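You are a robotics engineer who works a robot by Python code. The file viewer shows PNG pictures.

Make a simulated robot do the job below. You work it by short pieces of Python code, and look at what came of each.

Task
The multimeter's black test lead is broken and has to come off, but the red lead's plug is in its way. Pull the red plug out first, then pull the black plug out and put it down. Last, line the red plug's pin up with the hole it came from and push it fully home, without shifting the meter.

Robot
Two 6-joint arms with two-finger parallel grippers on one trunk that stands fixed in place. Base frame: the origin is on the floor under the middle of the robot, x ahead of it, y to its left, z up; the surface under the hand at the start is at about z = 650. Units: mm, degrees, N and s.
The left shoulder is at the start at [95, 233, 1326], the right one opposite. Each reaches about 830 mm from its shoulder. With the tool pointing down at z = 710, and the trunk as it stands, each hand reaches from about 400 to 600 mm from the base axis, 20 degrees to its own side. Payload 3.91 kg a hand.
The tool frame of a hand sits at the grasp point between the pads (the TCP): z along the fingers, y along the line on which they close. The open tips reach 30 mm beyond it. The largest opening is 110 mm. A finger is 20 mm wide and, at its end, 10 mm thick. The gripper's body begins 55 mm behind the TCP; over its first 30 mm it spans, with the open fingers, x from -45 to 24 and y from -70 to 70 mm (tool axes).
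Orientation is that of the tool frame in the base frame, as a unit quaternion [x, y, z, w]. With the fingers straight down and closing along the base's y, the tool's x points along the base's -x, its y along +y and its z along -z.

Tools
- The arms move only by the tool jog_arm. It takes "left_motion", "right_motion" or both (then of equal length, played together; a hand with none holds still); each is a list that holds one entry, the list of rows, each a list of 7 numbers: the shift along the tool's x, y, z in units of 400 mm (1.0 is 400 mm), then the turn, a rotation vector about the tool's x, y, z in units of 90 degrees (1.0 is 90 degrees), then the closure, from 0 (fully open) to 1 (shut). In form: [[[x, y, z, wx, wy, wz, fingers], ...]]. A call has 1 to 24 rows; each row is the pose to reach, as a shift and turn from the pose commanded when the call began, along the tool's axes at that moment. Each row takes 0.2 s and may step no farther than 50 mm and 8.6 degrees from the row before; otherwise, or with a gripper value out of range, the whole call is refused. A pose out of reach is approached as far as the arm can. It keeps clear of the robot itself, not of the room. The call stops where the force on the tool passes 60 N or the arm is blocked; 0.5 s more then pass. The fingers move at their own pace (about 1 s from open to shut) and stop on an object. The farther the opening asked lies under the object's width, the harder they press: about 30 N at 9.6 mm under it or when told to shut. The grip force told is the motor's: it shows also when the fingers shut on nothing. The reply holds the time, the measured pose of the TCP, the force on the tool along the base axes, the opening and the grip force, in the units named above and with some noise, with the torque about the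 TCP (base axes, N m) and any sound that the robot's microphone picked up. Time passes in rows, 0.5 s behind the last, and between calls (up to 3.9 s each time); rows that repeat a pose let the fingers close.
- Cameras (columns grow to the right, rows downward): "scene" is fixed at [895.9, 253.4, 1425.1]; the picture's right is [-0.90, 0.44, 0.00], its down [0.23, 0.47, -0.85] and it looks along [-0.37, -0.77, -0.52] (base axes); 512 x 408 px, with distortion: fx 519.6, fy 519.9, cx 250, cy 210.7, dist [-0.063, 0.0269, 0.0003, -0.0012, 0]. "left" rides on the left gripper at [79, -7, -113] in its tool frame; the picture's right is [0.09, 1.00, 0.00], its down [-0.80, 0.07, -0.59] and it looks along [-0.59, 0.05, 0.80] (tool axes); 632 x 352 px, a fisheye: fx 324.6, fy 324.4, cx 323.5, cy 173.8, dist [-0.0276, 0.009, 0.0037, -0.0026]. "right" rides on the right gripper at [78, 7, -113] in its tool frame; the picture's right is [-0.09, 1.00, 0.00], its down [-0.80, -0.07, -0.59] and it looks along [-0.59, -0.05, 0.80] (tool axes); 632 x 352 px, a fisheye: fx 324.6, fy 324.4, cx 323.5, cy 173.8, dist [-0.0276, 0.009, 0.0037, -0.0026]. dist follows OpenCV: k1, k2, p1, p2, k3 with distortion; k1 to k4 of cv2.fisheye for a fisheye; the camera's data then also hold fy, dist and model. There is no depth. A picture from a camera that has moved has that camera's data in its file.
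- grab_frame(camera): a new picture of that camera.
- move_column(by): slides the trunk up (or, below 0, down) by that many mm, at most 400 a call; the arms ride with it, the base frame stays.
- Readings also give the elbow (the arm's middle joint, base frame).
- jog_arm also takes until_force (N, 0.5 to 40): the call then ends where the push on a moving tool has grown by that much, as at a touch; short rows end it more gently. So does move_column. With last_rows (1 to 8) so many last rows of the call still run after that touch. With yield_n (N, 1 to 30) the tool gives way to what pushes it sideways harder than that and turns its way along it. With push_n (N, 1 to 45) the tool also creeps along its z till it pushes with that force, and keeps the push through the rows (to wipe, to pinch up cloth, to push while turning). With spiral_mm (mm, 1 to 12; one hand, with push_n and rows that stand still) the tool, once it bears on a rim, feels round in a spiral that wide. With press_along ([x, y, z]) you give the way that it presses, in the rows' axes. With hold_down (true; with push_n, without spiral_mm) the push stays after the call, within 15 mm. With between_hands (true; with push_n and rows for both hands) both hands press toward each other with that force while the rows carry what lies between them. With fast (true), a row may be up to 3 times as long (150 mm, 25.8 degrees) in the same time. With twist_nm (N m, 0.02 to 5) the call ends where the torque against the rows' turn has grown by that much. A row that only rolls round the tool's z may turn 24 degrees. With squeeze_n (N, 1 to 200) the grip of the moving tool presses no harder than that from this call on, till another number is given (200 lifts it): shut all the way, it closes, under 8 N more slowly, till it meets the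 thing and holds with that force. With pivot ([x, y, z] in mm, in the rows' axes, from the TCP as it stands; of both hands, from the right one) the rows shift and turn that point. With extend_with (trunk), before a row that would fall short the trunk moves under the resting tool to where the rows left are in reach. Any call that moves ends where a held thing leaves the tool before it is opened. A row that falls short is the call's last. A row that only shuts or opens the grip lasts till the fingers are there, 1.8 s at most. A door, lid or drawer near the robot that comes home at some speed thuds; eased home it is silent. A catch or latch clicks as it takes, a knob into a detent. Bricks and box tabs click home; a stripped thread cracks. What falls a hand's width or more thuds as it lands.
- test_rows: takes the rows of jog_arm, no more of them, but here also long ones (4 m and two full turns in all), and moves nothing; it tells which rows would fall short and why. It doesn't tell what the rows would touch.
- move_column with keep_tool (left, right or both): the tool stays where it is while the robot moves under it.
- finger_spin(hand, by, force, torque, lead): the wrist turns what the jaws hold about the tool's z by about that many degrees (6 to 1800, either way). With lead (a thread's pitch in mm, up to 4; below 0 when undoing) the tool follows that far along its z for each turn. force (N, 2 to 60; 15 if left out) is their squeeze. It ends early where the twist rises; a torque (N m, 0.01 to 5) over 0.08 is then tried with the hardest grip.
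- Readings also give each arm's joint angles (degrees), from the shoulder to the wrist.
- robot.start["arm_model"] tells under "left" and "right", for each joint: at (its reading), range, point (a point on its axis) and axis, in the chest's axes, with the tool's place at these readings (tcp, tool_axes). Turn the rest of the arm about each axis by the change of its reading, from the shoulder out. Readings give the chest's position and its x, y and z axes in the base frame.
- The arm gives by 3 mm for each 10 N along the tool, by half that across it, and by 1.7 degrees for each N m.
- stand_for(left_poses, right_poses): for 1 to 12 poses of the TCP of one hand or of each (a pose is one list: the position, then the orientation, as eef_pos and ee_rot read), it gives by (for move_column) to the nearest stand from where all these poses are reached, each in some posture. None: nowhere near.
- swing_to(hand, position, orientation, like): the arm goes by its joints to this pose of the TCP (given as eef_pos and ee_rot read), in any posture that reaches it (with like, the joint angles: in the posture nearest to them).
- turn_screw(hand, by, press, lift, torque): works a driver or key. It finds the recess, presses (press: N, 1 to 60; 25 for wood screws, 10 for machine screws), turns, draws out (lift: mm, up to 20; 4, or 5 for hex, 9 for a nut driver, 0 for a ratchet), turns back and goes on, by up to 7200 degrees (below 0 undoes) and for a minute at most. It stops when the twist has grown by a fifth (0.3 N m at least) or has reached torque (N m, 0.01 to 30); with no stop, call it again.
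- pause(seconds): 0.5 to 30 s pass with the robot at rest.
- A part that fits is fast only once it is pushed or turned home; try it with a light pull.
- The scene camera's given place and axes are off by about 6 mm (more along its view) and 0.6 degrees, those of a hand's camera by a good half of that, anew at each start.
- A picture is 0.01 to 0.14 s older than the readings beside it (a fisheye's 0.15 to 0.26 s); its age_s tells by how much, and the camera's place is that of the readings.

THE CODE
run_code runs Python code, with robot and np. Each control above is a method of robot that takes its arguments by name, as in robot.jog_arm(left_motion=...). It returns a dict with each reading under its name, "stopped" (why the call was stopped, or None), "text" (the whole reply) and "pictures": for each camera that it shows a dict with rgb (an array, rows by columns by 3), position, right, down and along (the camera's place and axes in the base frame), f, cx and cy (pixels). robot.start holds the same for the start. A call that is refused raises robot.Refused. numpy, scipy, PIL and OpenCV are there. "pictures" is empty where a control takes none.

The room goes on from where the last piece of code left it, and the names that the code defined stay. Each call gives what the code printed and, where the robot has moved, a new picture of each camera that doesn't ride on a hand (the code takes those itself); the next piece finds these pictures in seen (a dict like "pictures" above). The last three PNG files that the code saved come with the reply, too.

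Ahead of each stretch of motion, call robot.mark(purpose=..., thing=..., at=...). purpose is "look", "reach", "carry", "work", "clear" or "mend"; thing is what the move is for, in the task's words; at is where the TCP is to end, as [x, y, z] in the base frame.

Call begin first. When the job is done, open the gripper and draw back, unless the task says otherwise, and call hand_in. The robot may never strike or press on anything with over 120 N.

Request:
begin()

```text
The code runs in /workdir/runs/start0.
time_s: 0.0
left_eef_pos: [605.1, -19.3, 1054.3]
left_ee_rot: [0.0, 1.0, 0.001, -0.001]
left_contact_force: [0.0, 0.0, 0.5]
left_ft_torque: [0.0, -0.03, -0.03]
left_opening: 110.1
left_grasp_force: 0.0
left_joint angles: [56.5, -16.9, 0.0, 62.1, -4.2, -115.9, 23.8]
left_elbow: [356.2, 94.8, 1138.2]
right_eef_pos: [403.1, -442.8, 1141.8]
right_ee_rot: [0.0, 1.0, 0.0, -0.001]
right_contact_force: [0.0, -0.1, 1.1]
right_ft_torque: [-0.01, -0.01, 0.0]
right_opening: 109.5
right_grasp_force: 0.0
right_joint angles: [17.2, 72.4, 0.0, 116.4, 82.2, -112.3, 31.7]
right_elbow: [156.9, -566.2, 1225.3]
trunk travel left (down, up): [-813.0, 127.0]
chest position: [5.3, -3.3, 1318.3]
chest axes: [[1.0, 0.0, -0.0041], [0.0, 1.0, 0.0026], [0.0041, -0.0026, 1.0]]
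at 0 s; pictures: scene
```

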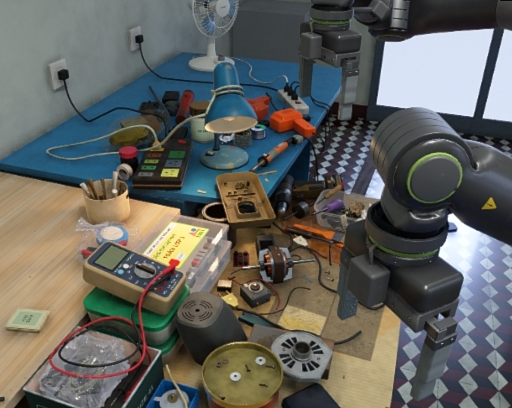

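```python
from PIL import Image
import cv2
print(robot.start.keys())
print(robot.start['arm_model'])
P={}
for c in ['scene','left','right']:
    r=robot.grab_frame(camera=c)
    P[c]=r['pictures'][c]
    print({k:v for k,v in P[c].items() if k!='rgb'})
    im=Image.fromarray(P[c]['rgb'])
    im=im.resize((im.width*2,im.height*2),Image.LANCZOS)
    im.save(c+'.png')
```

```text
dict_keys(['stopped', 'text', 'time_s', 'left_eef_pos', 'left_ee_rot', 'left_contact_force', 'left_ft_torque', 'left_opening', 'left_grasp_force', 'left_joint angles', 'left_elbow', 'right_eef_pos', 'right_ee_rot', 'right_contact_force', 'right_ft_torque', 'right_opening', 'right_grasp_force', 'right_joint angles', 'right_elbow', 'trunk travel left (down, up)', 'chest position', 'chest axes', 'pictures', 'arm_model'])
{'left': {'at': [56.5, -16.89, 0.0, 62.1, -4.17, -115.92, 23.84], 'range': [[-66.0, 170.0], [-23.0, 147.0], [0.0, 0.0], [2.0, 144.0], [-164.0, 164.0], [-115.0, 115.0], [-172.0, 172.0]], 'point': [[74.7, 168.4, 0.1], [89.1, 236.5, 7.5], [164.2, 195.9, -53.6], [350.5, 97.0, -179.9], [434.1, 58.5, -156.6], [595.7, -12.8, -69.0], [596.1, -13.0, -124.0]], 'axis': [[0.001, -0.9695, -0.2449], [0.5487, -0.2042, 0.8107], [0.0, 0.0, 0.0], [-0.4324, -0.8993, 0.0661], [-0.8197, 0.3615, -0.4442], [-0.4039, -0.9148, 0.001], [-0.0069, 0.0041, 1.0]], 'slides': [False, False, False, False, False, False, False], 'tcp': [597.0, -13.5, -259.0], 'tool_axes': [[-1.0, -0.0003, -0.0069], [-0.0002, 1.0, -0.0041], [0.0069, -0.0041, -1.0]]}, 'right': {'at': [17.22, 72.39, 0.0, 116.42, 82.23, -112.34, 31.72], 'range': [[-66.0, 170.0], [-23.0, 147.0], [0.0, 0.0], [2.0, 144.0], [-164.0, 164.0], [-115.0, 115.0], [-172.0, 172.0]], 'point': [[74.7, -161.6, 0.9], [79.8, -231.4, 1.9], [96.3, -331.0, -27.2], [154.1, -561.7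, -89.1], [238.2, -532.8, -55.9], [392.8, -436.5, 19.7], [393.1, -436.8, -35.3]], 'axis': [[-0.001, -0.9683, 0.2499], [-0.954, -0.074, -0.2906], [0.0, 0.0, 0.0], [-0.255, -0.3096, 0.916], [0.7842, 0.488, 0.3832], [0.526, -0.8505, 0.0067], [0.0063, -0.0039, -1.0]], 'slides': [False, False, False, False, False, False, False], 'tcp': [394.0, -437.3, -170.3], 'tool_axes': [[-1.0, -0.0002, -0.0063], [-0.0002, 1.0, -0.0039], [0.0063, -0.0039, -1.0]]}}
{'position': array([ 895.9,  253.4, 1425.1]), 'right': array([-0.8991,  0.4378,  0.    ]), 'down': array([ 0.2287,  0.4695, -0.8528]), 'along': array([-0.3734, -0.7667, -0.5223]), 'f': 519.6, 'cx': 250.0, 'cy': 210.7, 'fy': 519.9, 'dist': array([-0.063 ,  0.0269,  0.0003, -0.0012,  0.    ]), 'model': 'radial', 'age_s': 0.043}
{'position': array([ 526.9,  -25.4, 1167.4]), 'right': array([-8.760e-02,  9.962e-01,  5.000e-04]), 'down': array([0.8019, 0.0703, 0.5934]), 'along': array([ 0.5911,  0.0524, -0.8048]), 'f': 324.6, 'cx': 323.5, 'cy': 173.8, 'fy': 324.4, 'dist': array([-0.0276,  0.009 ,  0.0037, -0.0026]), 'model': 'fisheye', 'age_s': 0.17}
{'position': array([ 325.6, -436.7, 1255.5]), 'right': array([8.810e-02, 9.961e-01, 6.000e-04]), 'down': array([ 0.8013, -0.0712,  0.5941]), 'along': array([ 0.5917, -0.0518, -0.8044]), 'f': 324.6, 'cx': 323.5, 'cy': 173.8, 'fy': 324.4, 'dist': array([-0.0276,  0.009 ,  0.0037, -0.0026]), 'model': 'fisheye', 'age_s': 0.158}
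at 0 s; pictures: scene.png, left.png, right.png
```

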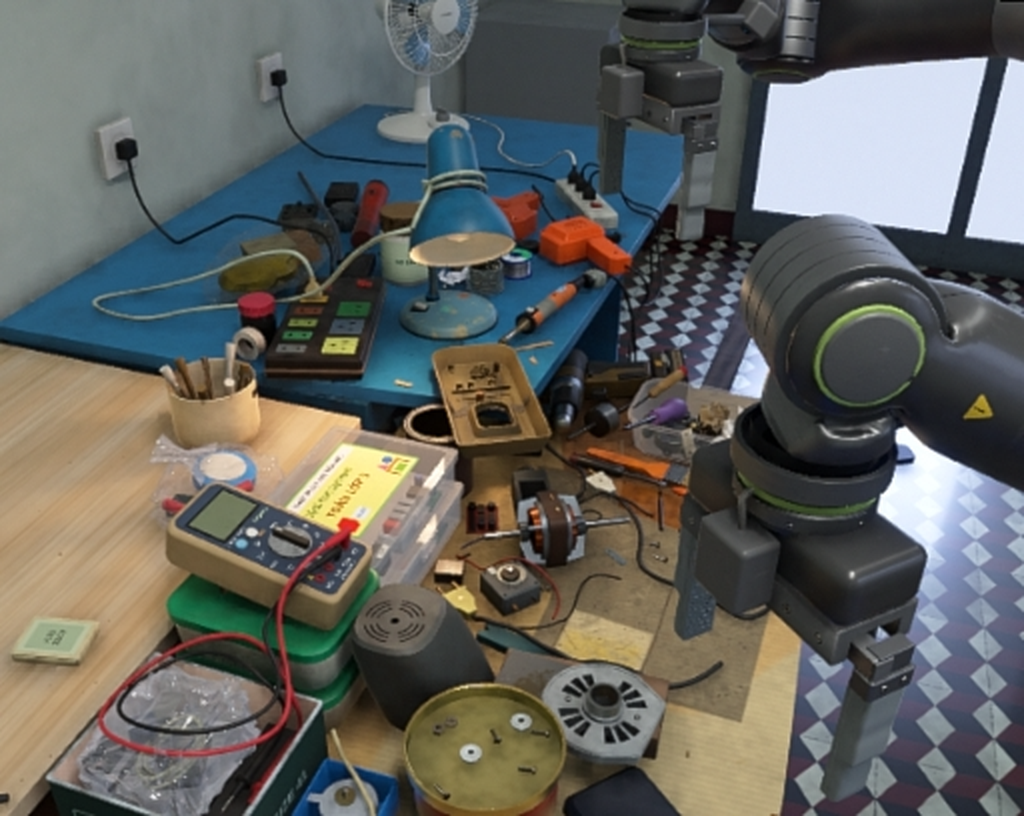

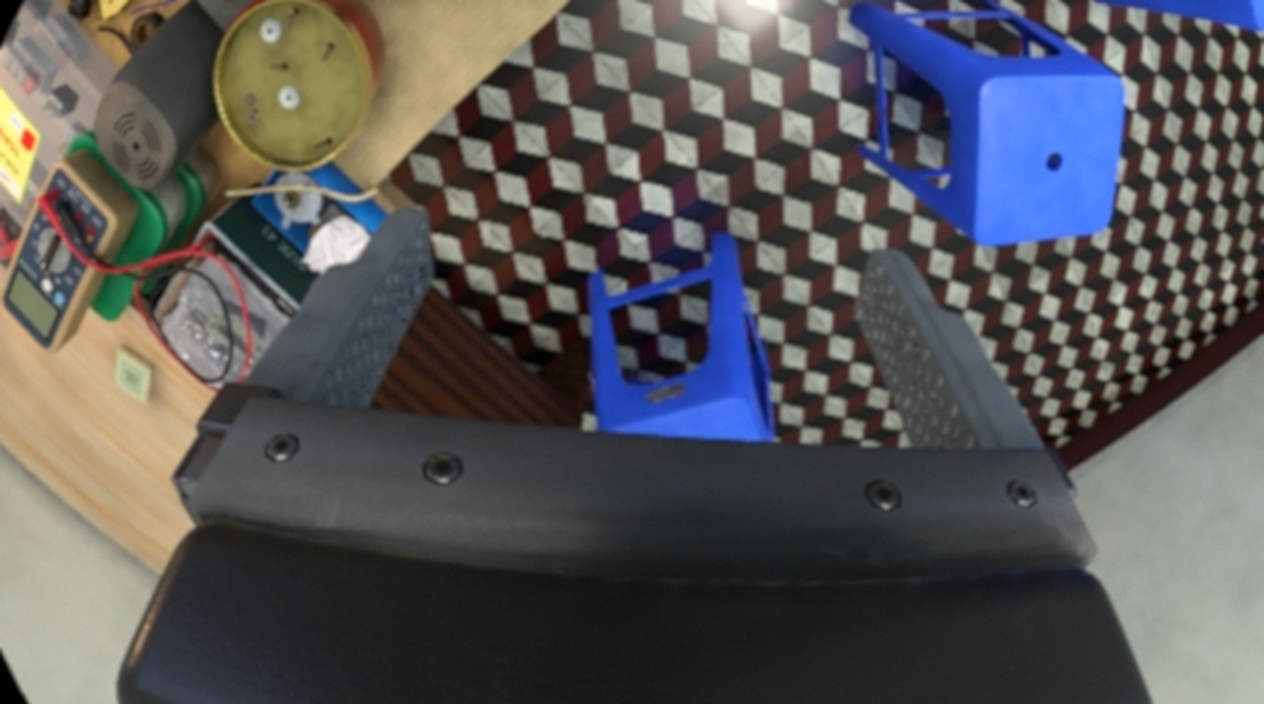

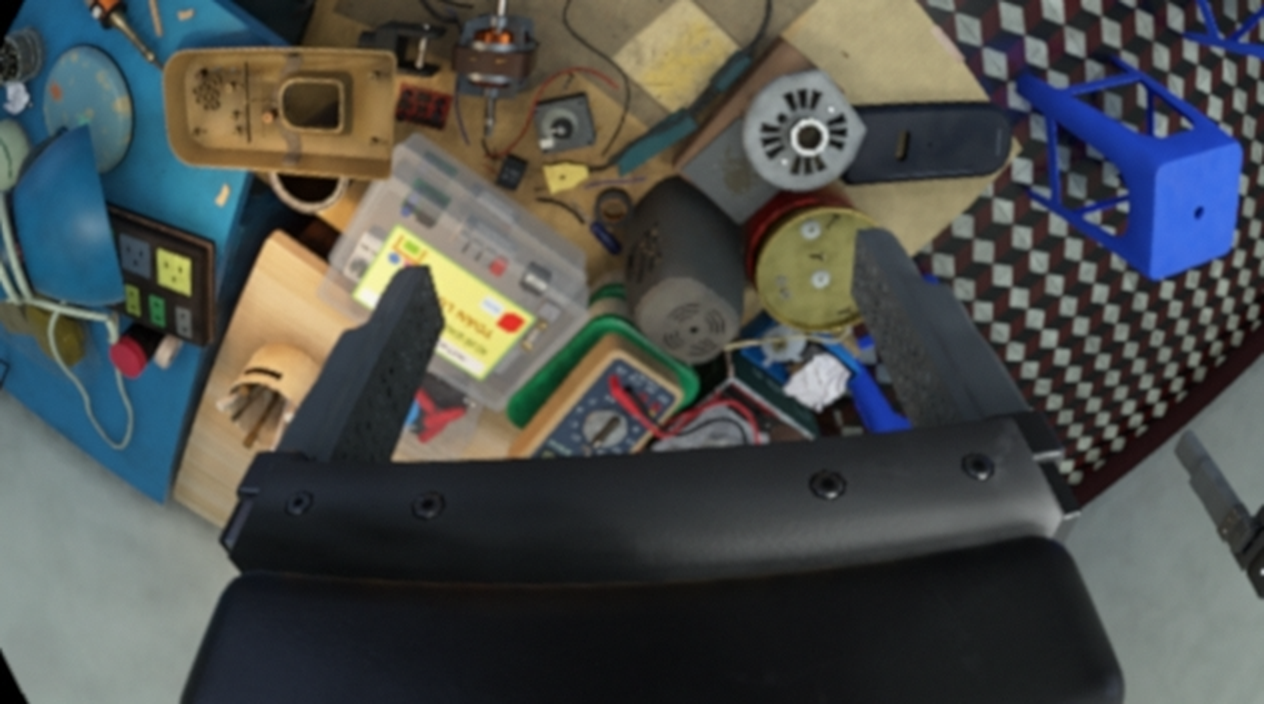

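```python
from scipy.spatial.transform import Rotation as Rot
def Kof(p): return np.array([[p['f'],0,p['cx']],[0,p.get('fy',p['f']),p['cy']],[0,0,1.]])
def Rof(p):
    R=np.array([p['right'],p['down'],p['along']],float)
    u,s,vt=np.linalg.svd(R); return u@vt
def ray(p,uv):
    pts=np.array(uv,float).reshape(1,1,2)
    if p['model']=='fisheye': n=cv2.fisheye.undistortPoints(pts,Kof(p),np.array(p['dist'],float)[:4].reshape(4,1))
    else: n=cv2.undistortPoints(pts,Kof(p),np.array(p['dist'],float))
    d=Rof(p).T@np.array([n[0,0,0],n[0,0,1],1.]); return np.array(p['position'],float),d/np.linalg.norm(d)
def proj(p,X):
    X=np.array(X,float).reshape(-1,3); c=(X-p['position'])@Rof(p).T
    if p['model']=='fisheye': uv,_=cv2.fisheye.projectPoints(c.reshape(-1,1,3),np.zeros(3),np.zeros(3),Kof(p),np.array(p['dist'],float)[:4].reshape(4,1))
    else: uv,_=cv2.projectPoints(c.reshape(-1,1,3),np.zeros(3),np.zeros(3),Kof(p),np.array(p['dist'],float))
    return uv.reshape(-1,2)
def tri(obs):
    A=np.zeros((3,3));b=np.zeros(3)
    for p,uv in obs:
        o,d=ray(p,uv);M=np.eye(3)-np.outer(d,d);A+=M;b+=M@o
    X=np.linalg.solve(A,b)
    return X,[np.round(proj(p,X)[0]-uv,1) for p,uv in obs]
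def onplane(p,uv,n,X0):
    o,d=ray(p,uv);n=np.array(n,float);return o+d*(np.dot(np.array(X0)-o,n)/np.dot(d,n))
def atz(p,uv,z): return onplane(p,uv,[0,0,1],[0,0,z])
def zoom(p,x0,y0,x1,y1,s,name,pts=None,step=10):
    rgb=p['rgb'] if isinstance(p,dict) else p
    im=Image.fromarray(rgb).crop((x0,y0,x1,y1)).resize(((x1-x0)*s,(y1-y0)*s),Image.BICUBIC)
    a=np.array(im).copy()
    for x in range((x0//step+1)*step,x1,step):
        X=int((x-x0+.5)*s);cv2.line(a,(X,0),(X,8),(255,255,0),1);cv2.putText(a,str(x),(X-12,20),0,0.4,(255,255,0),1)
    for y in range((y0//step+1)*step,y1,step):
        Y=int((y-y0+.5)*s);cv2.line(a,(0,Y),(8,Y),(255,255,0),1);cv2.putText(a,str(y),(10,Y+4),0,0.4,(255,255,0),1)
    if pts is not None:
        for u,v in np.array(pts).reshape(-1,2):
            cv2.circle(a,(int((u-x0+.5)*s),int((v-y0+.5)*s)),3,(0,255,255),1)
    Image.fromarray(a).save(name)
def avg(c,n=6):
    ps=[robot.grab_frame(camera=c)['pictures'][c] for i in range(n)]
    p=dict(ps[-1]);p['rgb']=np.clip(np.mean([q['rgb'].astype(float) for q in ps],0),0,255).astype(np.uint8)
    for k in ['position','right','down','along']: p[k]=np.mean([q[k] for q in ps],0)
    return p
S0=avg('scene');L0=avg('left');R0=avg('right')
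zoom(S0,70,225,200,335,8,'a.png')
zoom(L0,0,60,110,190,8,'b.png')
zoom(R0,245,150,385,240,8,'c.png')
```

```text
at 0 s; pictures: a.png, b.png, c.png
```

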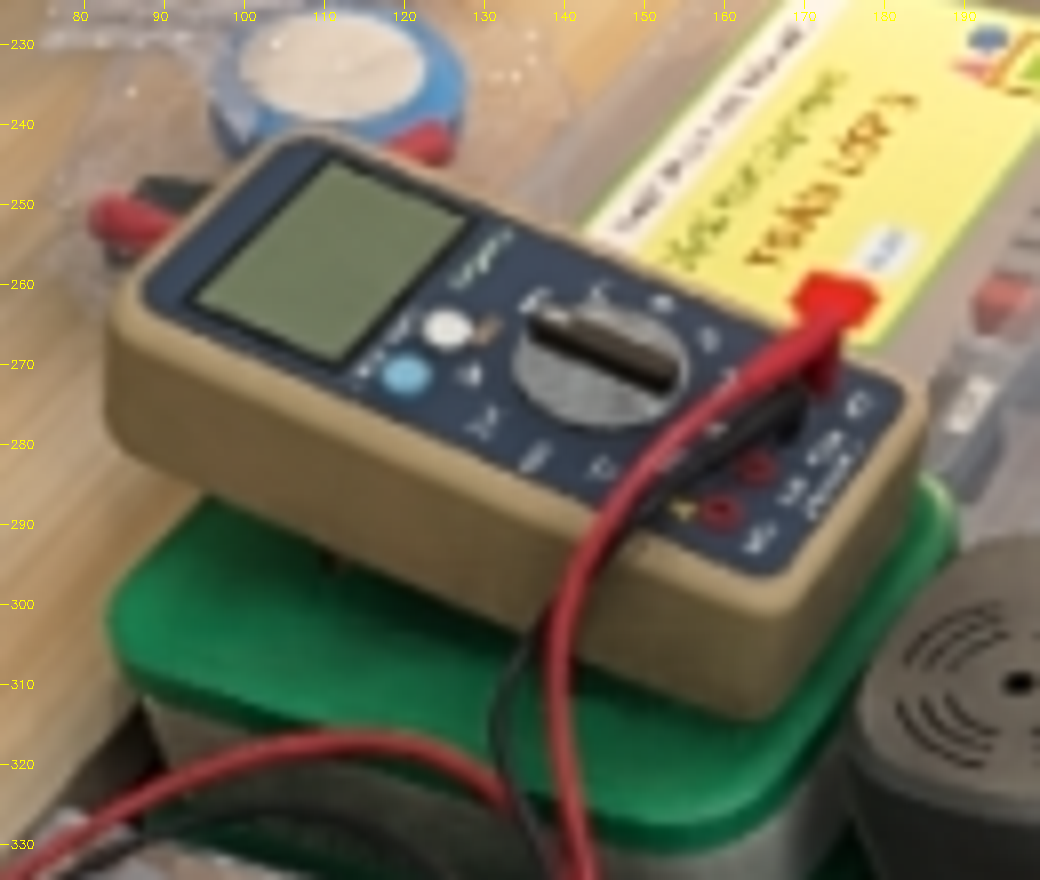

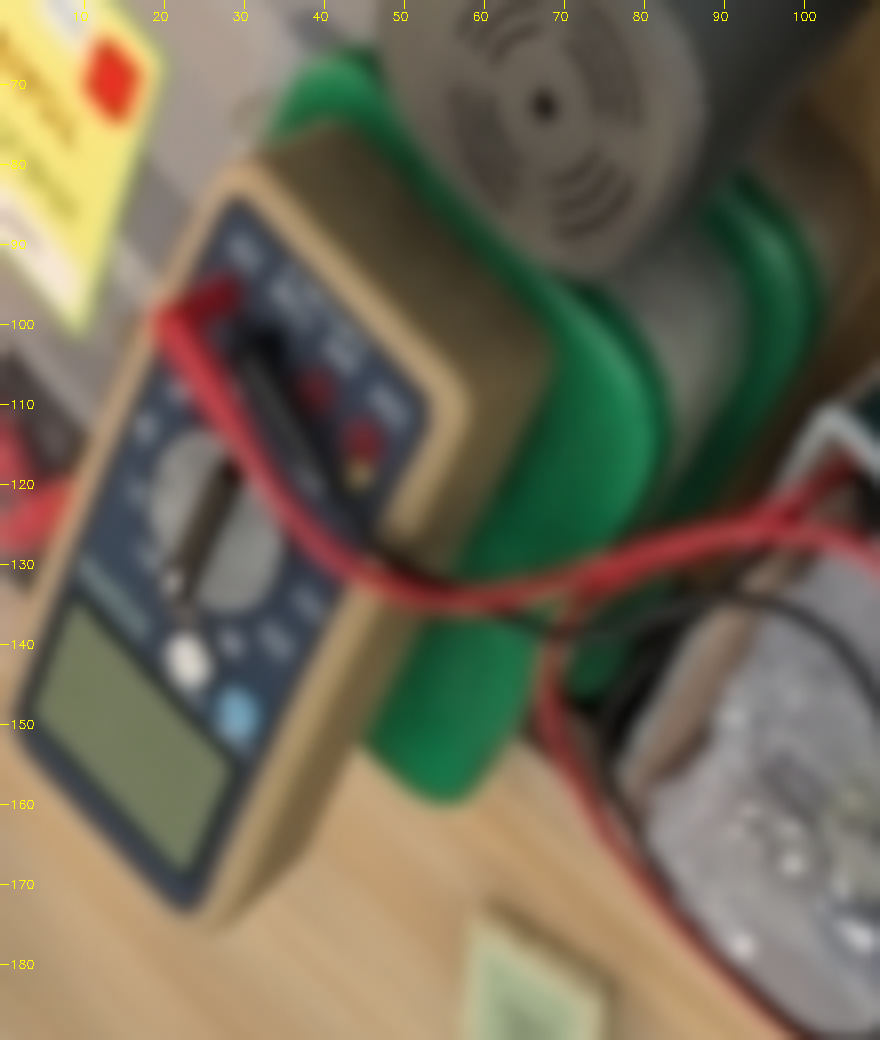

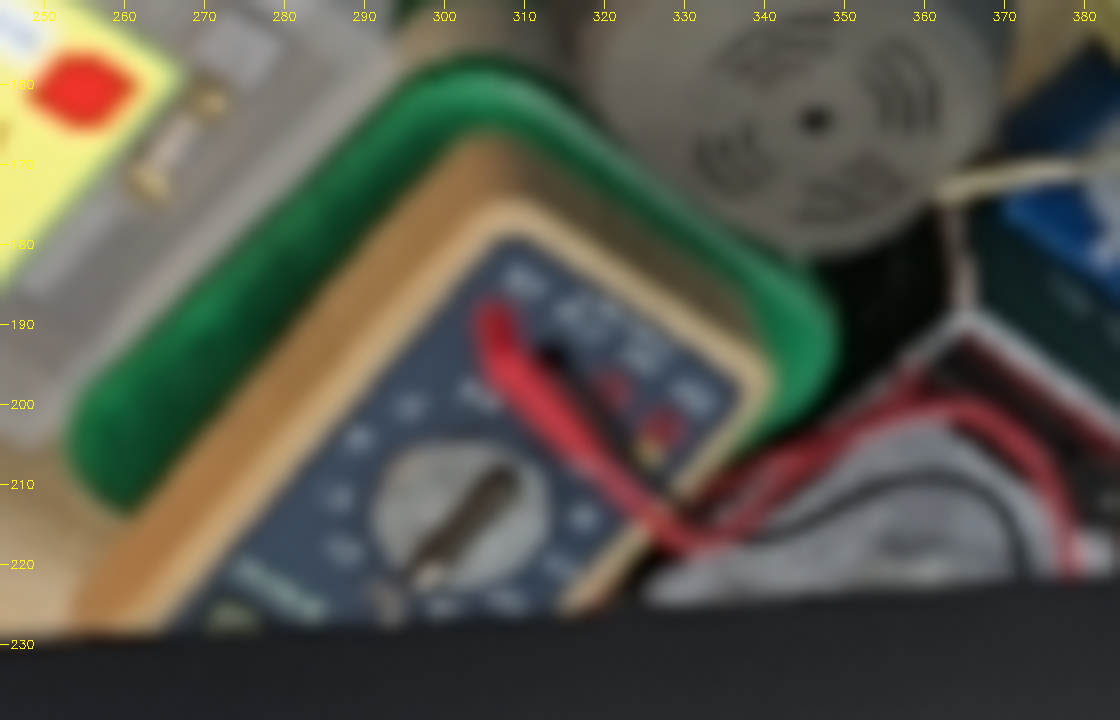

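```python
F={
'jack4':[(S0,(159.3,288.2)),(L0,(45,115)),(R0,(327.3,203))],
'jack3':[(S0,(164,282.8)),(L0,(39,108.3)),(R0,(321.2,198.2))],
'spk':[(S0,(197,309.7)),(L0,(67.5,72.7)),(R0,(346.3,164.5))],
'redbase':[(S0,(172,272.5)),(L0,(27.5,96.3)),(R0,(306,189))],
'redtop':[(S0,(172,265.5)),(L0,(20.5,100)),(R0,(306.5,194))],
'white':[(S0,(125.3,265.6)),(L0,(23,142))],
'blue':[(S0,(120.2,271.2)),(L0,(29,149))],
'lcd1':[(S0,(111.5,269.6)),(L0,(28.3,155.3))],
'lcd2':[(S0,(93.7,261.7)),(L0,(22.7,168.5))],
'lcd3':[(S0,(111,244.5)),(L0,(3.8,148.3))],
'lcd4':[(S0,(127.7,251.5)),(L0,(9.7,134.8))],
'reddot':[(S0,(174,262)),(L0,(13.3,69.7)),(R0,(254.6,160.6))],
'knobend':[(S0,(152.5,271)),(L0,(28.5,117.5)),(R0,(307.7,209.3))],
'cornerA':[(S0,(166.5,296.5)),(L0,(53.5,111)),(R0,(337.5,198))],
'cornerB':[(S0,(182.5,273)),(L0,(29.5,83.5)),(R0,(308.5,178.5))],
'yellow':[(S0,(155,288.2)),(L0,(44.3,118.7)),(R0,(325.7,206))],
}
X={}
for k,o in F.items():
    X[k],e=tri(o);print(k,X[k].round(1),e)
pts=np.array([X[k] for k in ['jack4','jack3','lcd1','lcd2','lcd3','lcd4','cornerA','cornerB','yellow']])
u,s,vt=np.linalg.svd(pts-pts.mean(0));print(vt,s)
```

```text
jack4 [ 719.1 -468.2  810.4] [array([4.1, 2.4]), array([-0.8,  4.7]), array([-2.2, -0.2])]
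jack3 [ 706.4 -478.5  810.9] [array([4.3, 2.4]), array([-0.7,  4.8]), array([-2.4, -0.1])]
spk [ 663.9 -427.9  770. ] [array([4.1, 2.3]), array([-1.6,  5. ]), array([-1.8, -0.6])]
redbase [ 683.2 -503.1  809.9] [array([3.9, 2.1]), array([-0.7,  4.6]), array([-2.2, -0.2])]
redtop [ 681.4 -501.9  827.2] [array([4.4, 1.9]), array([-0.1,  4.7]), array([-2.6,  0.3])]
white [ 764.5 -561.1  813.5] [array([0.3, 2. ]), array([-1.7,  0.7])]
blue [ 778.  -546.   815.5] [array([0.3, 1.9]), array([-1.6,  0.7])]
lcd1 [ 791.9 -556.3  816.4] [array([0.3, 2.1]), array([-1.7,  0.7])]
lcd2 [ 818.5 -584.4  824.6] [array([0.3, 2. ]), array([-1.6,  0.7])]
lcd3 [ 775.  -630.2  822.2] [array([0.2, 1.9]), array([-1.6,  0.6])]
lcd4 [ 749.2 -601.   814.4] [array([0.3, 2.5]), array([-2.2,  0.9])]
reddot [ 649.1 -599.8  756.8] [array([4.2, 2.2]), array([-0.7,  4.9]), array([-2.3, -0.3])]
knobend [ 718.7 -504.3  823.1] [array([4.5, 2.9]), array([-1.1,  5.9]), array([-2.4, -0.7])]
cornerA [ 713.7 -448.3  804.8] [array([3.5, 2.2]), array([-1.,  4.]), array([-1.8, -0.1])]
cornerB [ 663.9 -496.6  804.8] [array([4.4, 2.9]), array([-1.6,  5.4]), array([-2.3, -0.3])]
yellow [ 725.9 -472.   810.8] [array([4.2, 2.1]), array([-0.5,  4.7]), array([-2.3, -0.2])]
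[[ 0.52944296 -0.84438781  0.08184973]
 [ 0.84324518  0.53436855  0.05820502]
 [-0.09288553  0.03820315  0.99494362]] [219.14991731  83.43118376   6.24644162]
at 0 s; pictures: none, as the robot has not moved
```

```python
def nrm(v): v=np.array(v,float);return v/np.linalg.norm(v)
def frame(z,y):
    z=nrm(z);y=np.array(y,float);y=nrm(y-z*(y@z));return np.column_stack([np.cross(y,z),y,z])
def pose(p,R): return [float(a) for a in p]+[float(a) for a in Rot.from_matrix(R).as_quat()]
n=nrm([-0.08,0.07,1])
for lean in [0,10,20,30]:
    R=frame(-n,[-0.55,0.83,0])@Rot.from_euler('y',-lean,degrees=True).as_matrix()
    tip=np.array([685,-500,822.]);p=tip-30*R[:,2]
    r=robot.stand_for(right_poses=[pose(p,R),pose(p+60*n,R)])
    print(lean,R[:,2].round(2),r if not isinstance(r,dict) else r['text'])
R=frame([0.65,-0.75,-0.1],[0.75,0.65,0])
for p in [[700,-440,830],[660,-380,900],[620,-340,900],[600,-300,900]]:
    print(p,robot.stand_for(left_poses=[pose(p,R)])['text'])
zoom(S0,0,200,300,408,4,'a.png',step=20)
zoom(L0,0,0,240,240,4,'b.png',step=20)
zoom(R0,150,40,470,240,4,'c.png',step=20)
```

```text
0 [ 0.08 -0.07 -0.99] by: None
10 [ 0.22  0.03 -0.97] by: None
20 [ 0.36  0.12 -0.92] by: -200.0
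30 [ 0.49  0.22 -0.85] by: -300.0
[700, -440, 830] by: None
[660, -380, 900] by: None
[620, -340, 900] by: None
[600, -300, 900] by: None
at 0 s; pictures: scene, a.png, b.png, c.png
```

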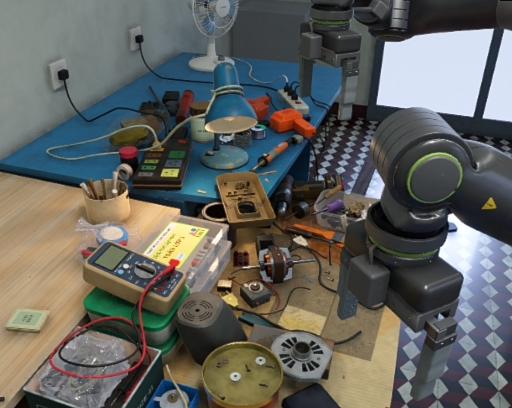

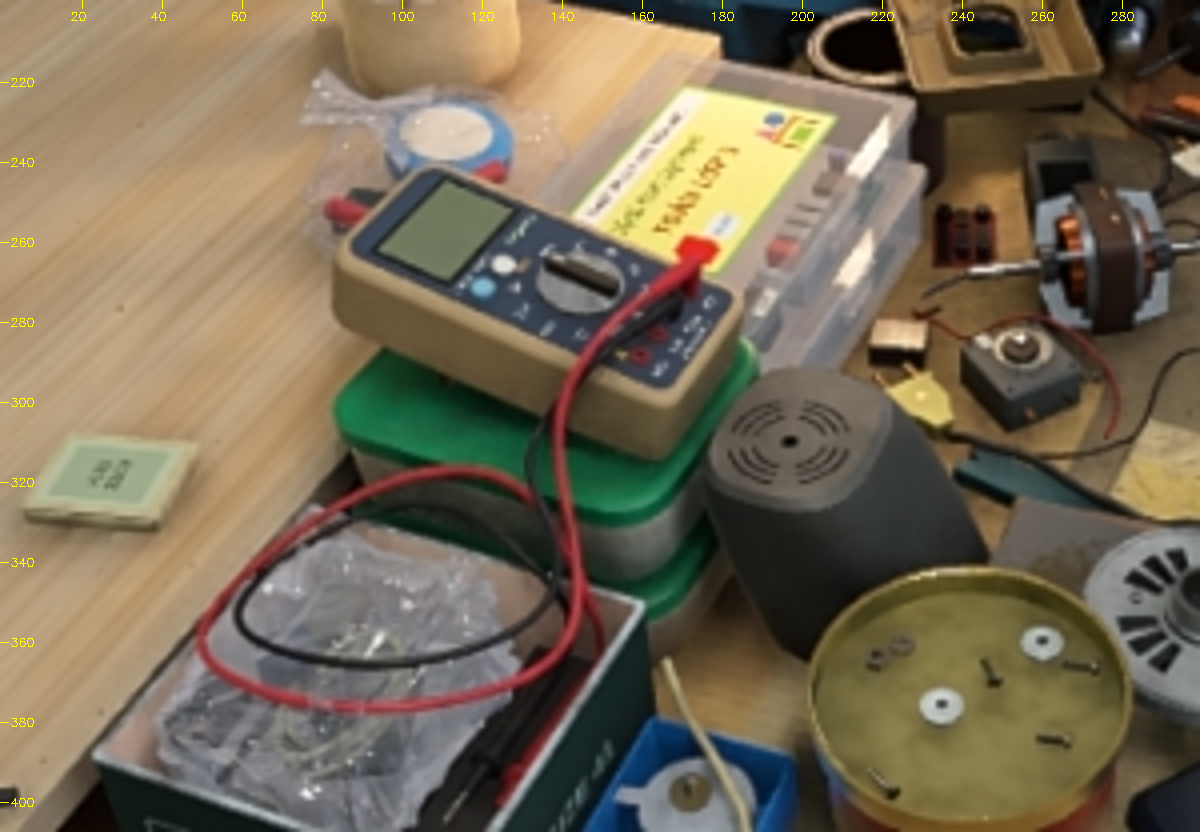

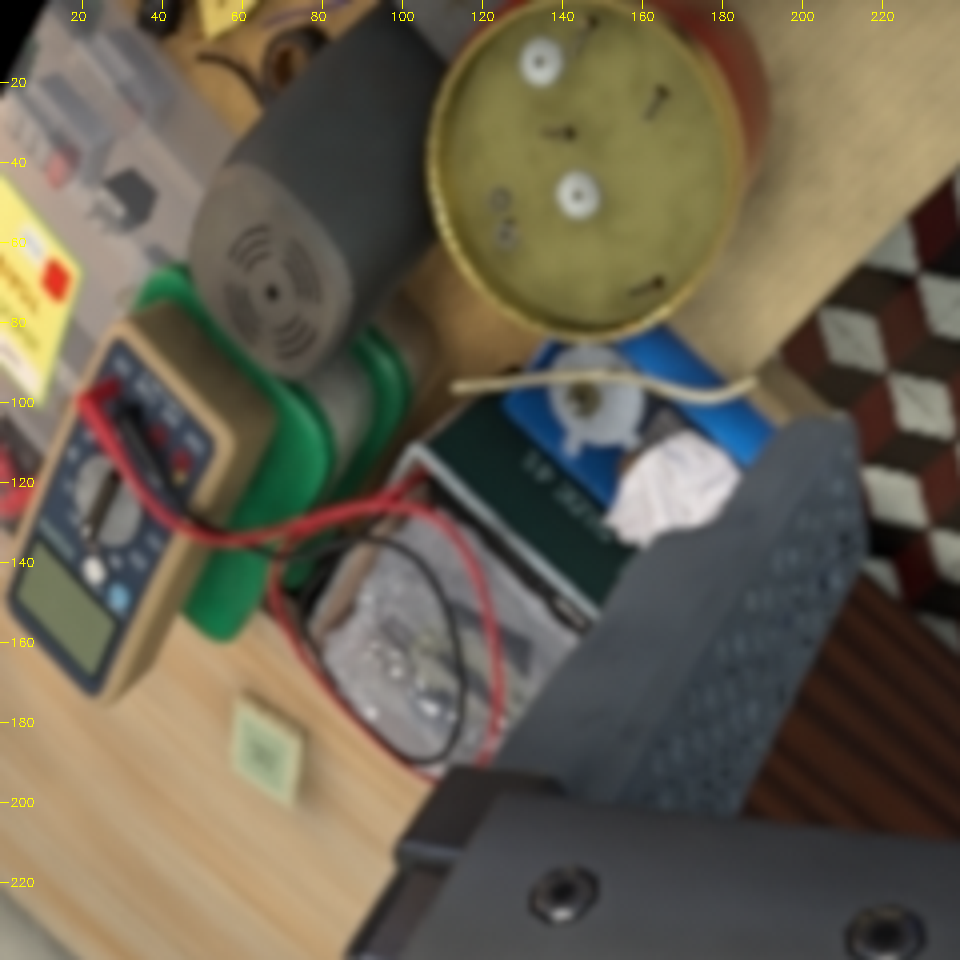

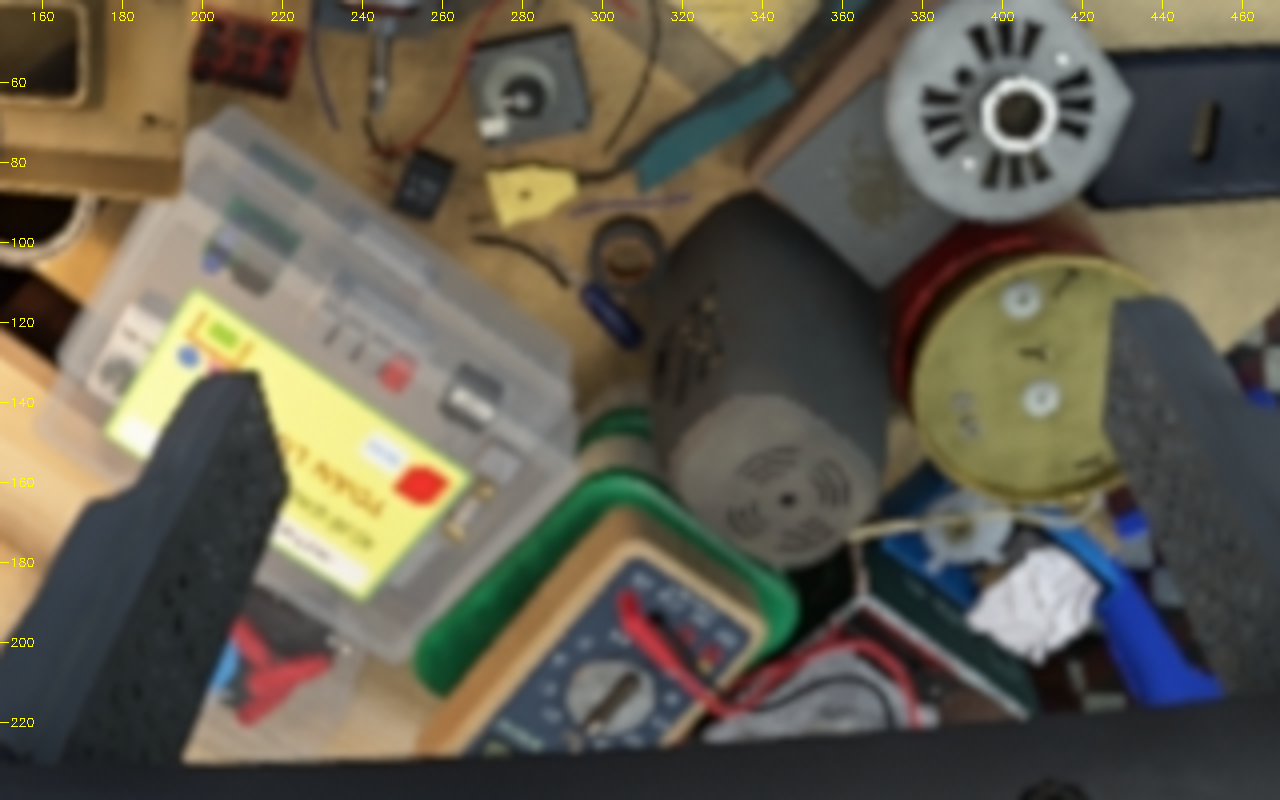

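```python
from scipy.optimize import least_squares, minimize
AM=robot.start['arm_model']
CH0=np.array(robot.start['chest position']);CA=np.array(robot.start['chest axes']).T
def fk(side,q,dz=0,allp=False):
    m=AM[side];R=np.eye(3);t=np.zeros(3);pts=[]
    for i in range(7):
        a=np.array(m['axis'][i]);p=np.array(m['point'][i]);pts.append(R@p+t)
        if np.linalg.norm(a)<.5: continue
        Ri=Rot.from_rotvec(nrm(a)*np.radians(q[i]-m['at'][i])).as_matrix()
        t=t+R@(p-Ri@p);R=R@Ri
    p=R@np.array(m['tcp'])+t;T=R@np.array(m['tool_axes']).T
    o=CH0+[0,0,dz]
    if allp: return np.array([CA@x+o for x in pts])
    return CA@p+o,CA@T
for s in ['left','right']: print(fk(s,AM[s]['at']),robot.start[s+'_eef_pos'])
IDX=[0,1,3,4,5,6]
def ik(side,p,R,dz,q0=None,tries=1):
    m=AM[side];rg=np.array(m['range'])[IDX];out=[]
    rs=np.random.RandomState(0)
    for t in range(tries):
        x0=np.array(q0 if q0 is not None else m['at'])[IDX] if t==0 else rs.uniform(rg[:,0],rg[:,1])
        x0=np.clip(x0,rg[:,0]+.1,rg[:,1]-.1)
        def f(x):
            q=np.zeros(7);q[IDX]=x;pp,RR=fk(side,q,dz)
            return np.r_[pp-p,200*Rot.from_matrix(RR@R.T).as_rotvec()]
        r=least_squares(f,x0,bounds=(rg[:,0],rg[:,1]));q=np.zeros(7);q[IDX]=r.x
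        out.append((np.linalg.norm(r.fun),q))
    return out if tries>1 else out[0]
# closest the left TCP gets to the meter / lead box
rg=np.array(AM['left']['range'])
for tgt in [[685,-500,850],[770,-380,800],[700,-350,880]]:
  for dz in [-200,-300,-400]:
    r=minimize(lambda q:np.linalg.norm(fk('left',q,dz)[0]-tgt),AM['left']['at'],bounds=rg)
    p,R=fk('left',r.x,dz);print(tgt,dz,round(r.fun),p.round(),R[:,2].round(2),r.x.round())
for lean in [0,10,15,20,30,40]:
  for dz in [-200,-250,-300,-350]:
    R=frame(-n,[-0.55,0.83,0])@Rot.from_euler('y',-lean,degrees=True).as_matrix()
    tip=np.array([685,-500,822.]);p=tip-30*R[:,2]
    e,q=ik('right',p,R,dz);print(lean,dz,round(e,1),q.round())
```

```text
(array([ 601.2381,  -16.1266, 1056.8172]), array([[-1.00002829e+00, -2.16810000e-04,  2.80000000e-03],
       [-2.82060000e-04,  1.00001066e+00, -1.50000000e-03],
       [-2.80078000e-03, -1.49918000e-03, -1.00003895e+00]])) [605.1, -19.3, 1054.3]
(array([ 398.60177, -440.15722, 1145.24762]), array([[-1.00002583e+00, -2.15990000e-04,  2.20000000e-03],
       [-1.83620000e-04,  1.00001014e+00, -1.30000000e-03],
       [-2.20052000e-03, -1.29918000e-03, -1.00003597e+00]])) [403.1, -442.8, 1141.8]
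[685, -500, 850] -200 209 [ 641. -303.  907.] [ 0.21 -0.94 -0.27] [ 78. -23.   0.   5.  85. -41.  24.]
[685, -500, 850] -300 184 [ 647. -326.  894.] [ 0.21 -0.95 -0.24] [ 88. -23.   0.   5.  85. -41.  24.]
[685, -500, 850] -400 161 [ 646. -347.  883.] [ 0.24 -0.95 -0.2 ] [ 97. -23.   0.   5.  85. -39.  24.]
[770, -380, 800] -200 150 [ 691. -262.  851.] [ 0.52 -0.78 -0.34] [ 73. -23.   0.   6.  79. -20.  24.]
[770, -380, 800] -300 120 [ 706. -283.  832.] [ 0.53 -0.8  -0.27] [ 80. -23.   0.   6.  79. -21.  24.]
[770, -380, 800] -400 97 [ 715. -302.  818.] [ 0.57 -0.8  -0.19] [ 88. -23.   0.   6.  78. -19.  24.]
[700, -350, 880] -200 68 [ 674. -290.  900.] [ 0.39 -0.88 -0.29] [ 78. -23.   0.   5.  83. -30.  24.]
[700, -350, 880] -300 42 [ 683. -313.  890.] [ 0.4  -0.89 -0.23] [ 86. -23.   0.   5.  83. -29.  24.]
[700, -350, 880] -400 23 [ 690. -330.  883.] [ 0.46 -0.87 -0.15] [ 95. -23.   0.   6.  82. -25.  24.]
0 -200 0.0 [ 62.  36.   0.  27.  21. -90. -51.]
0 -250 0.0 [ 64.  37.   0.  32.  21. -97. -51.]
0 -300 0.0 [  68.   39.    0.   33.   20. -102.  -51.]
0 -350 0.0 [  74.   40.    0.   31.   19. -106.  -52.]
10 -200 0.0 [ 54.  39.   0.  41.  33. -90. -50.]
10 -250 0.0 [ 57.  41.   0.  45.  34. -96. -48.]
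10 -300 0.0 [  61.   42.    0.   45.   34. -101.  -48.]
10 -350 0.0 [  66.   44.    0.   44.   33. -105.  -48.]
15 -200 0.0 [ 50.  41.   0.  46.  39. -88. -49.]
15 -250 0.0 [ 53.  43.   0.  49.  40. -94. -47.]
15 -300 0.0 [ 57.  44.   0.  50.  40. -99. -46.]
15 -350 0.0 [  63.   46.    0.   49.   39. -103.  -46.]
20 -200 0.0 [ 47.  42.   0.  49.  45. -85. -49.]
20 -250 0.0 [ 50.  44.   0.  52.  46. -90. -47.]
20 -300 0.0 [ 54.  46.   0.  53.  46. -96. -45.]
20 -350 0.0 [  59.   48.    0.   53.   46. -100.  -45.]
30 -200 0.0 [ 41.  45.   0.  53.  57. -77. -50.]
30 -250 0.0 [ 44.  48.   0.  57.  58. -83. -47.]
30 -300 0.0 [ 48.  50.   0.  59.  58. -88. -44.]
30 -350 0.0 [ 53.  51.   0.  59.  58. -93. -43.]
40 -200 0.0 [ 36.  47.   0.  55.  69. -69. -55.]
40 -250 0.0 [ 38.  50.   0.  59.  69. -74. -50.]
40 -300 0.0 [ 42.  53.   0.  62.  70. -78. -46.]
40 -350 0.0 [ 46.  55.   0.  62.  70. -83. -43.]
at 0 s; pictures: none, as the robot has not moved
```

```python
Ry=lambda a:Rot.from_euler('y',a,degrees=True).as_matrix()
Rx=lambda a:Rot.from_euler('x',a,degrees=True).as_matrix()
Rz=lambda a:Rot.from_euler('z',a,degrees=True).as_matrix()
Rg=frame(-n,[-0.55,0.83,0])@Ry(-15)
pg=np.array([685,-500,822.])-30*Rg[:,2]
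print(robot.stand_for(right_poses=[pose(pg,Rg)])['text'])
for H in [[640,-330,880],[630,-310,890],[610,-300,890]]:
  for yaw in [15,30]:
    a=np.array([np.cos(np.radians(yaw)),np.sin(np.radians(yaw)),0]);b=np.cross([0,0,1],a)
    RR=frame([0,0,-1],b)@Ry(-15);pr=np.array(H)+[0,0,13]-30*RR[:,2]
    RL=frame(-b,-a);pl=np.array(H)-22*RL[:,2]
    print(H,yaw,RL[:,0].round(1),robot.stand_for(left_poses=[pose(pl,RL)])['text'],robot.stand_for(right_poses=[pose(pr,RR)])['text'])
    for dz in [-250,-300,-350]:
        e,q=ik('right',pr,RR,dz);sol=sorted(ik('left',pl,RL,dz,tries=6),key=lambda t:t[0])
        print('   ',dz,round(e,1),q.round(),[(round(e),q.round().tolist()) for e,q in sol[:2]])
for k,o in {'wash1':[(S0,(235,376.3)),(L0,(144,48.3)),(R0,(410,139.2))],'wash2':[(S0,(260.3,360.3)),(L0,(134.5,15)),(R0,(405,114.3))],'boxcorner':[(S0,(160,350.5)),(L0,(103.5,111.5)),(R0,(365,189))],'stick':[(S0,(166.5,365)),(L0,(113.5,96.3)),(R0,(362.5,173.3))],'card':[(S0,(27.5,317.5)),(L0,(65.5,187))]}.items(): print(k,tri(o))
```

```text
by: -300.0
[640, -330, 880] 15 [0. 0. 1.] by: None by: -200.0
    -250 15.5 [  50.   32.    0.   85.   39. -115.   -2.] [(9, [77.0, -23.0, 0.0, 2.0, -68.0, 44.0, -115.0]), (9, [77.0, -23.0, 0.0, 2.0, -68.0, 44.0, -115.0])]
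    -300 31.0 [  54.   36.    0.   85.   44. -115.   -0.] [(13, [71.0, -23.0, 0.0, 23.0, -88.0, 43.0, -92.0]), (13, [71.0, -23.0, 0.0, 23.0, -88.0, 43.0, -92.0])]
    -350 45.0 [  58.   38.    0.   84.   48. -115.    2.] [(13, [70.0, -23.0, 0.0, 33.0, -100.0, 44.0, -76.0]), (13, [70.0, -23.0, 0.0, 33.0, -100.0, 44.0, -76.0])]
[640, -330, 880] 30 [0. 0. 1.] by: None by: -200.0
    -250 12.8 [  51.   34.    0.   82.   43. -115.  -16.] [(48, [76.0, -23.0, 0.0, 2.0, -62.0, 39.0, -121.0]), (48, [76.0, -23.0, 0.0, 2.0, -62.0, 39.0, -121.0])]
    -300 28.1 [  54.   37.    0.   82.   48. -115.  -14.] [(52, [81.0, -23.0, 0.0, 2.0, -63.0, 37.0, -114.0]), (52, [81.0, -23.0, 0.0, 2.0, -63.0, 37.0, -114.0])]
    -350 42.0 [  58.   39.    0.   82.   52. -115.  -12.] [(53, [70.0, -23.0, 0.0, 34.0, -105.0, 37.0, -72.0]), (53, [70.0, -23.0, 0.0, 34.0, -105.0, 37.0, -72.0])]
[630, -310, 890] 15 [0. 0. 1.] by: -500.0 by: -100.0
    -250 26.2 [  49.   32.    0.   89.   41. -115.    1.] [(13, [61.0, -23.0, 0.0, 31.0, -94.0, 45.0, -91.0]), (13, [61.0, -23.0, 0.0, 31.0, -94.0, 45.0, -91.0])]
    -300 40.8 [  53.   35.    0.   89.   47. -115.    4.] [(16, [62.0, -23.0, 0.0, 40.0, -103.0, 47.0, -78.0]), (16, [62.0, -23.0, 0.0, 40.0, -103.0, 47.0, -78.0])]
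    -350 54.0 [  57.   38.    0.   89.   52. -115.    6.] [(14, [64.0, -23.0, 0.0, 46.0, -110.0, 48.0, -67.0]), (14, [64.0, -23.0, 0.0, 46.0, -110.0, 48.0, -67.0])]
[630, -310, 890] 30 [0. 0. 1.] by: None by: -100.0
    -250 22.8 [  50.   33.    0.   87.   45. -115.  -13.] [(53, [61.0, -23.0, 0.0, 30.0, -91.0, 38.0, -95.0]), (53, [61.0, -23.0, 0.0, 30.0, -91.0, 38.0, -95.0])]
    -300 37.1 [  53.   36.    0.   87.   51. -115.  -10.] [(56, [61.0, -23.0, 0.0, 41.0, -106.0, 41.0, -76.0]), (56, [61.0, -23.0, 0.0, 41.0, -106.0, 41.0, -76.0])]
    -350 50.2 [  58.   39.    0.   86.   55. -115.   -8.] [(54, [64.0, -23.0, 0.0, 48.0, -117.0, 43.0, -61.0]), (54, [64.0, -23.0, 0.0, 48.0, -117.0, 43.0, -61.0])]
[610, -300, 890] 15 [0. 0. 1.] by: -600.0 by: 0.0
    -250 33.5 [  46.   33.    0.   96.   44. -115.    5.] [(24, [56.0, -23.0, 0.0, 40.0, -100.0, 50.0, -86.0]), (24, [56.0, -23.0, 0.0, 40.0, -100.0, 50.0, -86.0])]
    -300 46.9 [  50.   37.    0.   96.   51. -115.    8.] [(26, [58.0, -23.0, 0.0, 47.0, -107.0, 52.0, -74.0]), (26, [58.0, -23.0, 0.0, 47.0, -107.0, 52.0, -74.0])]
    -350 59.1 [  54.   40.    0.   95.   57. -115.   11.] [(25, [61.0, -23.0, 0.0, 53.0, -113.0, 53.0, -63.0]), (25, [61.0, -23.0, 0.0, 53.0, -113.0, 53.0, -63.0])]
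[610, -300, 890] 30 [0. 0. 1.] by: -700.0 by: -100.0
    -250 29.4 [  46.   34.    0.   93.   49. -115.   -9.] [(64, [54.0, -23.0, 0.0, 41.0, -100.0, 43.0, -87.0]), (64, [54.0, -23.0, 0.0, 41.0, -100.0, 43.0, -87.0])]
    -300 42.5 [  50.   38.    0.   94.   55. -115.   -5.] [(66, [56.0, -23.0, 0.0, 49.0, -111.0, 46.0, -71.0]), (66, [56.0, -23.0, 0.0, 49.0, -111.0, 46.0, -71.0])]
    -350 54.6 [  55.   41.    0.   93.   61. -115.   -2.] [(64, [60.0, -23.0, 0.0, 56.0, -120.0, 48.0, -58.0]), (64, [60.0, -23.0, 0.0, 56.0, -120.0, 48.0, -58.0])]
wash1 (array([ 648.6128719 , -297.30500349,  719.67228367]), [array([4. , 2.1]), array([-2.5,  4.7]), array([-1. , -0.9])])
wash2 (array([ 593.30884665, -309.64625702,  720.25159864]), [array([4.1, 2. ]), array([-2.8,  4.9]), array([-0.9, -1. ])])
boxcorner (array([ 750.50304011, -390.92109162,  738.68776195]), [array([3.7, 2.5]), array([-1.6,  4.2]), array([-1.4, -0.6])])
stick (array([ 741.15146316, -392.29450748,  696.60336315]), [array([4. , 2.2]), array([-1.3,  4.2]), array([-1.5, -0.5])])
card (array([ 960.75295329, -616.90612112,  708.79188605]), [array([0.6, 2.8]), array([-1.9,  0.9])])
at 0 s; pictures: scene
```

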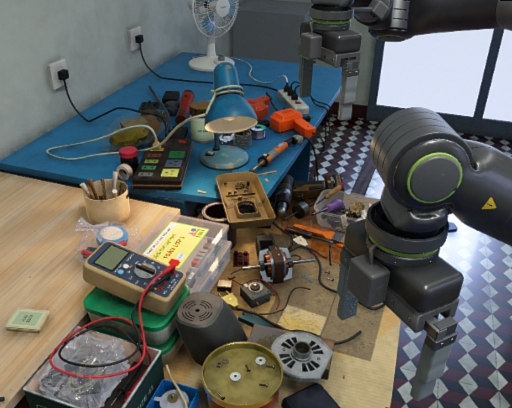

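```python
for H in [[660,-285,830],[670,-290,820],[650,-280,840]]:
  for yaw,pit in [(0,0),(5,10),(-10,10)]:
    Pm=Rz(yaw)@Ry(-pit);a,b,c=Pm.T
    RR=frame(-c,b)@Ry(-15);pr=np.array(H)+13*c-30*RR[:,2]
    RL=frame(-b,-a);pl=np.array(H)-22*RL[:,2]
    print(H,yaw,pit,robot.stand_for(left_poses=[pose(pl,RL)],right_poses=[pose(pr,RR)])['text'])
    for dz in [-270]:
        e,q=ik('right',pr,RR,dz);e2,q2=ik('left',pl,RL,dz,q0=[61,-20,0,31,-94,45,-91]);e3,q3=ik('left',pl,RL,dz,q0=[61,-20,0,31,86,-45,89])
        print('   ',dz,round(e,1),q.round(),round(e2,1),q2.round(),round(e3,1),q3.round())
from scipy.spatial.transform import Slerp
LAST=robot.start
def cur(side,r=None):
    r=r or LAST
    return np.array(r[side+'_eef_pos'],float),Rot.from_quat(r[side+'_ee_rot']).as_matrix()
CMD={s:list(cur(s))+[0.0] for s in ['left','right']}
def clos(mm): return float(np.clip(1-mm/110,0,1))
def mkrows(side,poses):
    p0,R0,_=CMD[side];rows=[]
    for p,R,g in poses:
        rows.append([float(x) for x in np.r_[R0.T@(p-p0)/400,Rot.from_matrix(R0.T@R).as_rotvec(degrees=True)/90,g]])
    return rows
def seg(a,b,n,ease=True,via=None):
    sl=Slerp([0,1],Rot.from_matrix([a[1],b[1]]));out=[]
    for i in range(1,n+1):
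        t=i/n
        if ease: t=0.4*t+0.6*t*t*(3-2*t)
        p=(1-t)*np.array(a[0])+t*np.array(b[0]) if via is None else (1-t)**2*np.array(a[0])+2*t*(1-t)*np.array(via)+t*t*np.array(b[0])
        out.append((p,sl(min(t,1)).as_matrix(),(1-t)*a[2]+t*b[2]))
    return out
def show(r,sides=('left','right')):
    print('t',r['time_s'],'stopped:',r['stopped'])
    for s in sides: print(s,r[s+'_eef_pos'],r[s+'_ee_rot'],'F',r[s+'_contact_force'],'T',r[s+'_ft_torque'],'open',r[s+'_opening'],'grip',r[s+'_grasp_force'],'q',r[s+'_joint angles'])
    print([l for l in r['text'].split('\n') if not l.startswith(('left_','right_','time_s','chest axes'))])
def jog(left=None,right=None,test=False,**kw):
    global LAST
    args={}
    if left: args['left_motion']=[mkrows('left',left)]
    if right: args['right_motion']=[mkrows('right',right)]
    if test: return robot.test_rows(**args)['text']
    r=robot.jog_arm(**args,**kw);LAST=r
    for s,ps in (('left',left),('right',right)):
        if ps:
            CMD[s]=list(ps[-1]) if r['stopped'] is None else list(cur(s))+[ps[-1][2]]
            p,R=cur(s);print(s,'err',(p-ps[-1][0]).round(1),Rot.from_matrix(R@ps[-1][1].T).as_rotvec(degrees=True).round(2))
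    show(r,[s for s,ps in (('left',left),('right',right)) if ps]);return r
print(robot.start['right_ee_rot'])
```

```text
[660, -285, 830] 0 0 by: None
    -270 9.6 [  51.   22.    0.   82.   23. -115.   10.] 30.7 [  72.  -18.    0.    7.  -79.   56. -108.] 30.6 [ 72. -18.   0.   7. 101. -56.  72.]
[660, -285, 830] 5 10 by: None
    -270 0.0 [  46.   23.    0.   92.   25. -111.    8.] 19.6 [  71.  -18.    0.    7.  -77.   53. -119.] 19.5 [ 71. -18.   0.   7. 103. -53.  61.]
[660, -285, 830] -10 10 by: None
    -270 0.0 [  47.   19.    0.   92.   15. -113.   19.] 53.9 [  73.  -17.    0.    7.  -82.   62. -115.] 53.9 [ 73. -17.   0.   7.  98. -62.  65.]
[670, -290, 820] 0 0 by: None
    -270 0.0 [  52.   21.    0.   78.   22. -115.    9.] 41.6 [  71.  -18.    0.    7.  -79.   54. -108.] 41.6 [ 71. -18.   0.   7. 101. -54.  72.]
[670, -290, 820] 5 10 by: None
    -270 0.0 [  46.   23.    0.   89.   25. -108.    6.] 30.6 [  71.  -19.    0.    7.  -77.   51. -120.] 30.6 [ 71. -19.   0.   7. 103. -51.  60.]
[670, -290, 820] -10 10 by: None
    -270 0.0 [  47.   19.    0.   89.   15. -111.   18.] 64.5 [  72.  -17.    0.    7.  -82.   60. -116.] 64.5 [ 72. -17.   0.   7.  98. -60.  64.]
[650, -280, 840] 0 0 by: None
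    -270 19.4 [  50.   22.    0.   85.   25. -115.   11.] 19.9 [  72.  -17.    0.    7.  -79.   58. -107.] 19.9 [ 72. -17.   0.   7. 101. -58.  73.]
[650, -280, 840] 5 10 by: None
    -270 0.0 [  46.   23.    0.   94.   25. -113.    9.] 8.6 [  72.  -18.    0.    7.  -77.   55. -119.] 8.6 [ 72. -18.   0.   7. 103. -55.  61.]
[650, -280, 840] -10 10 by: None
    -270 4.5 [  46.   19.    0.   95.   15. -115.   20.] 43.4 [  73.  -16.    0.    7.  -82.   64. -115.] 43.4 [ 73. -16.   0.   7.  98. -64.  65.]
[0.0, 1.0, 0.0, -0.001]
at 0 s; pictures: scene
```

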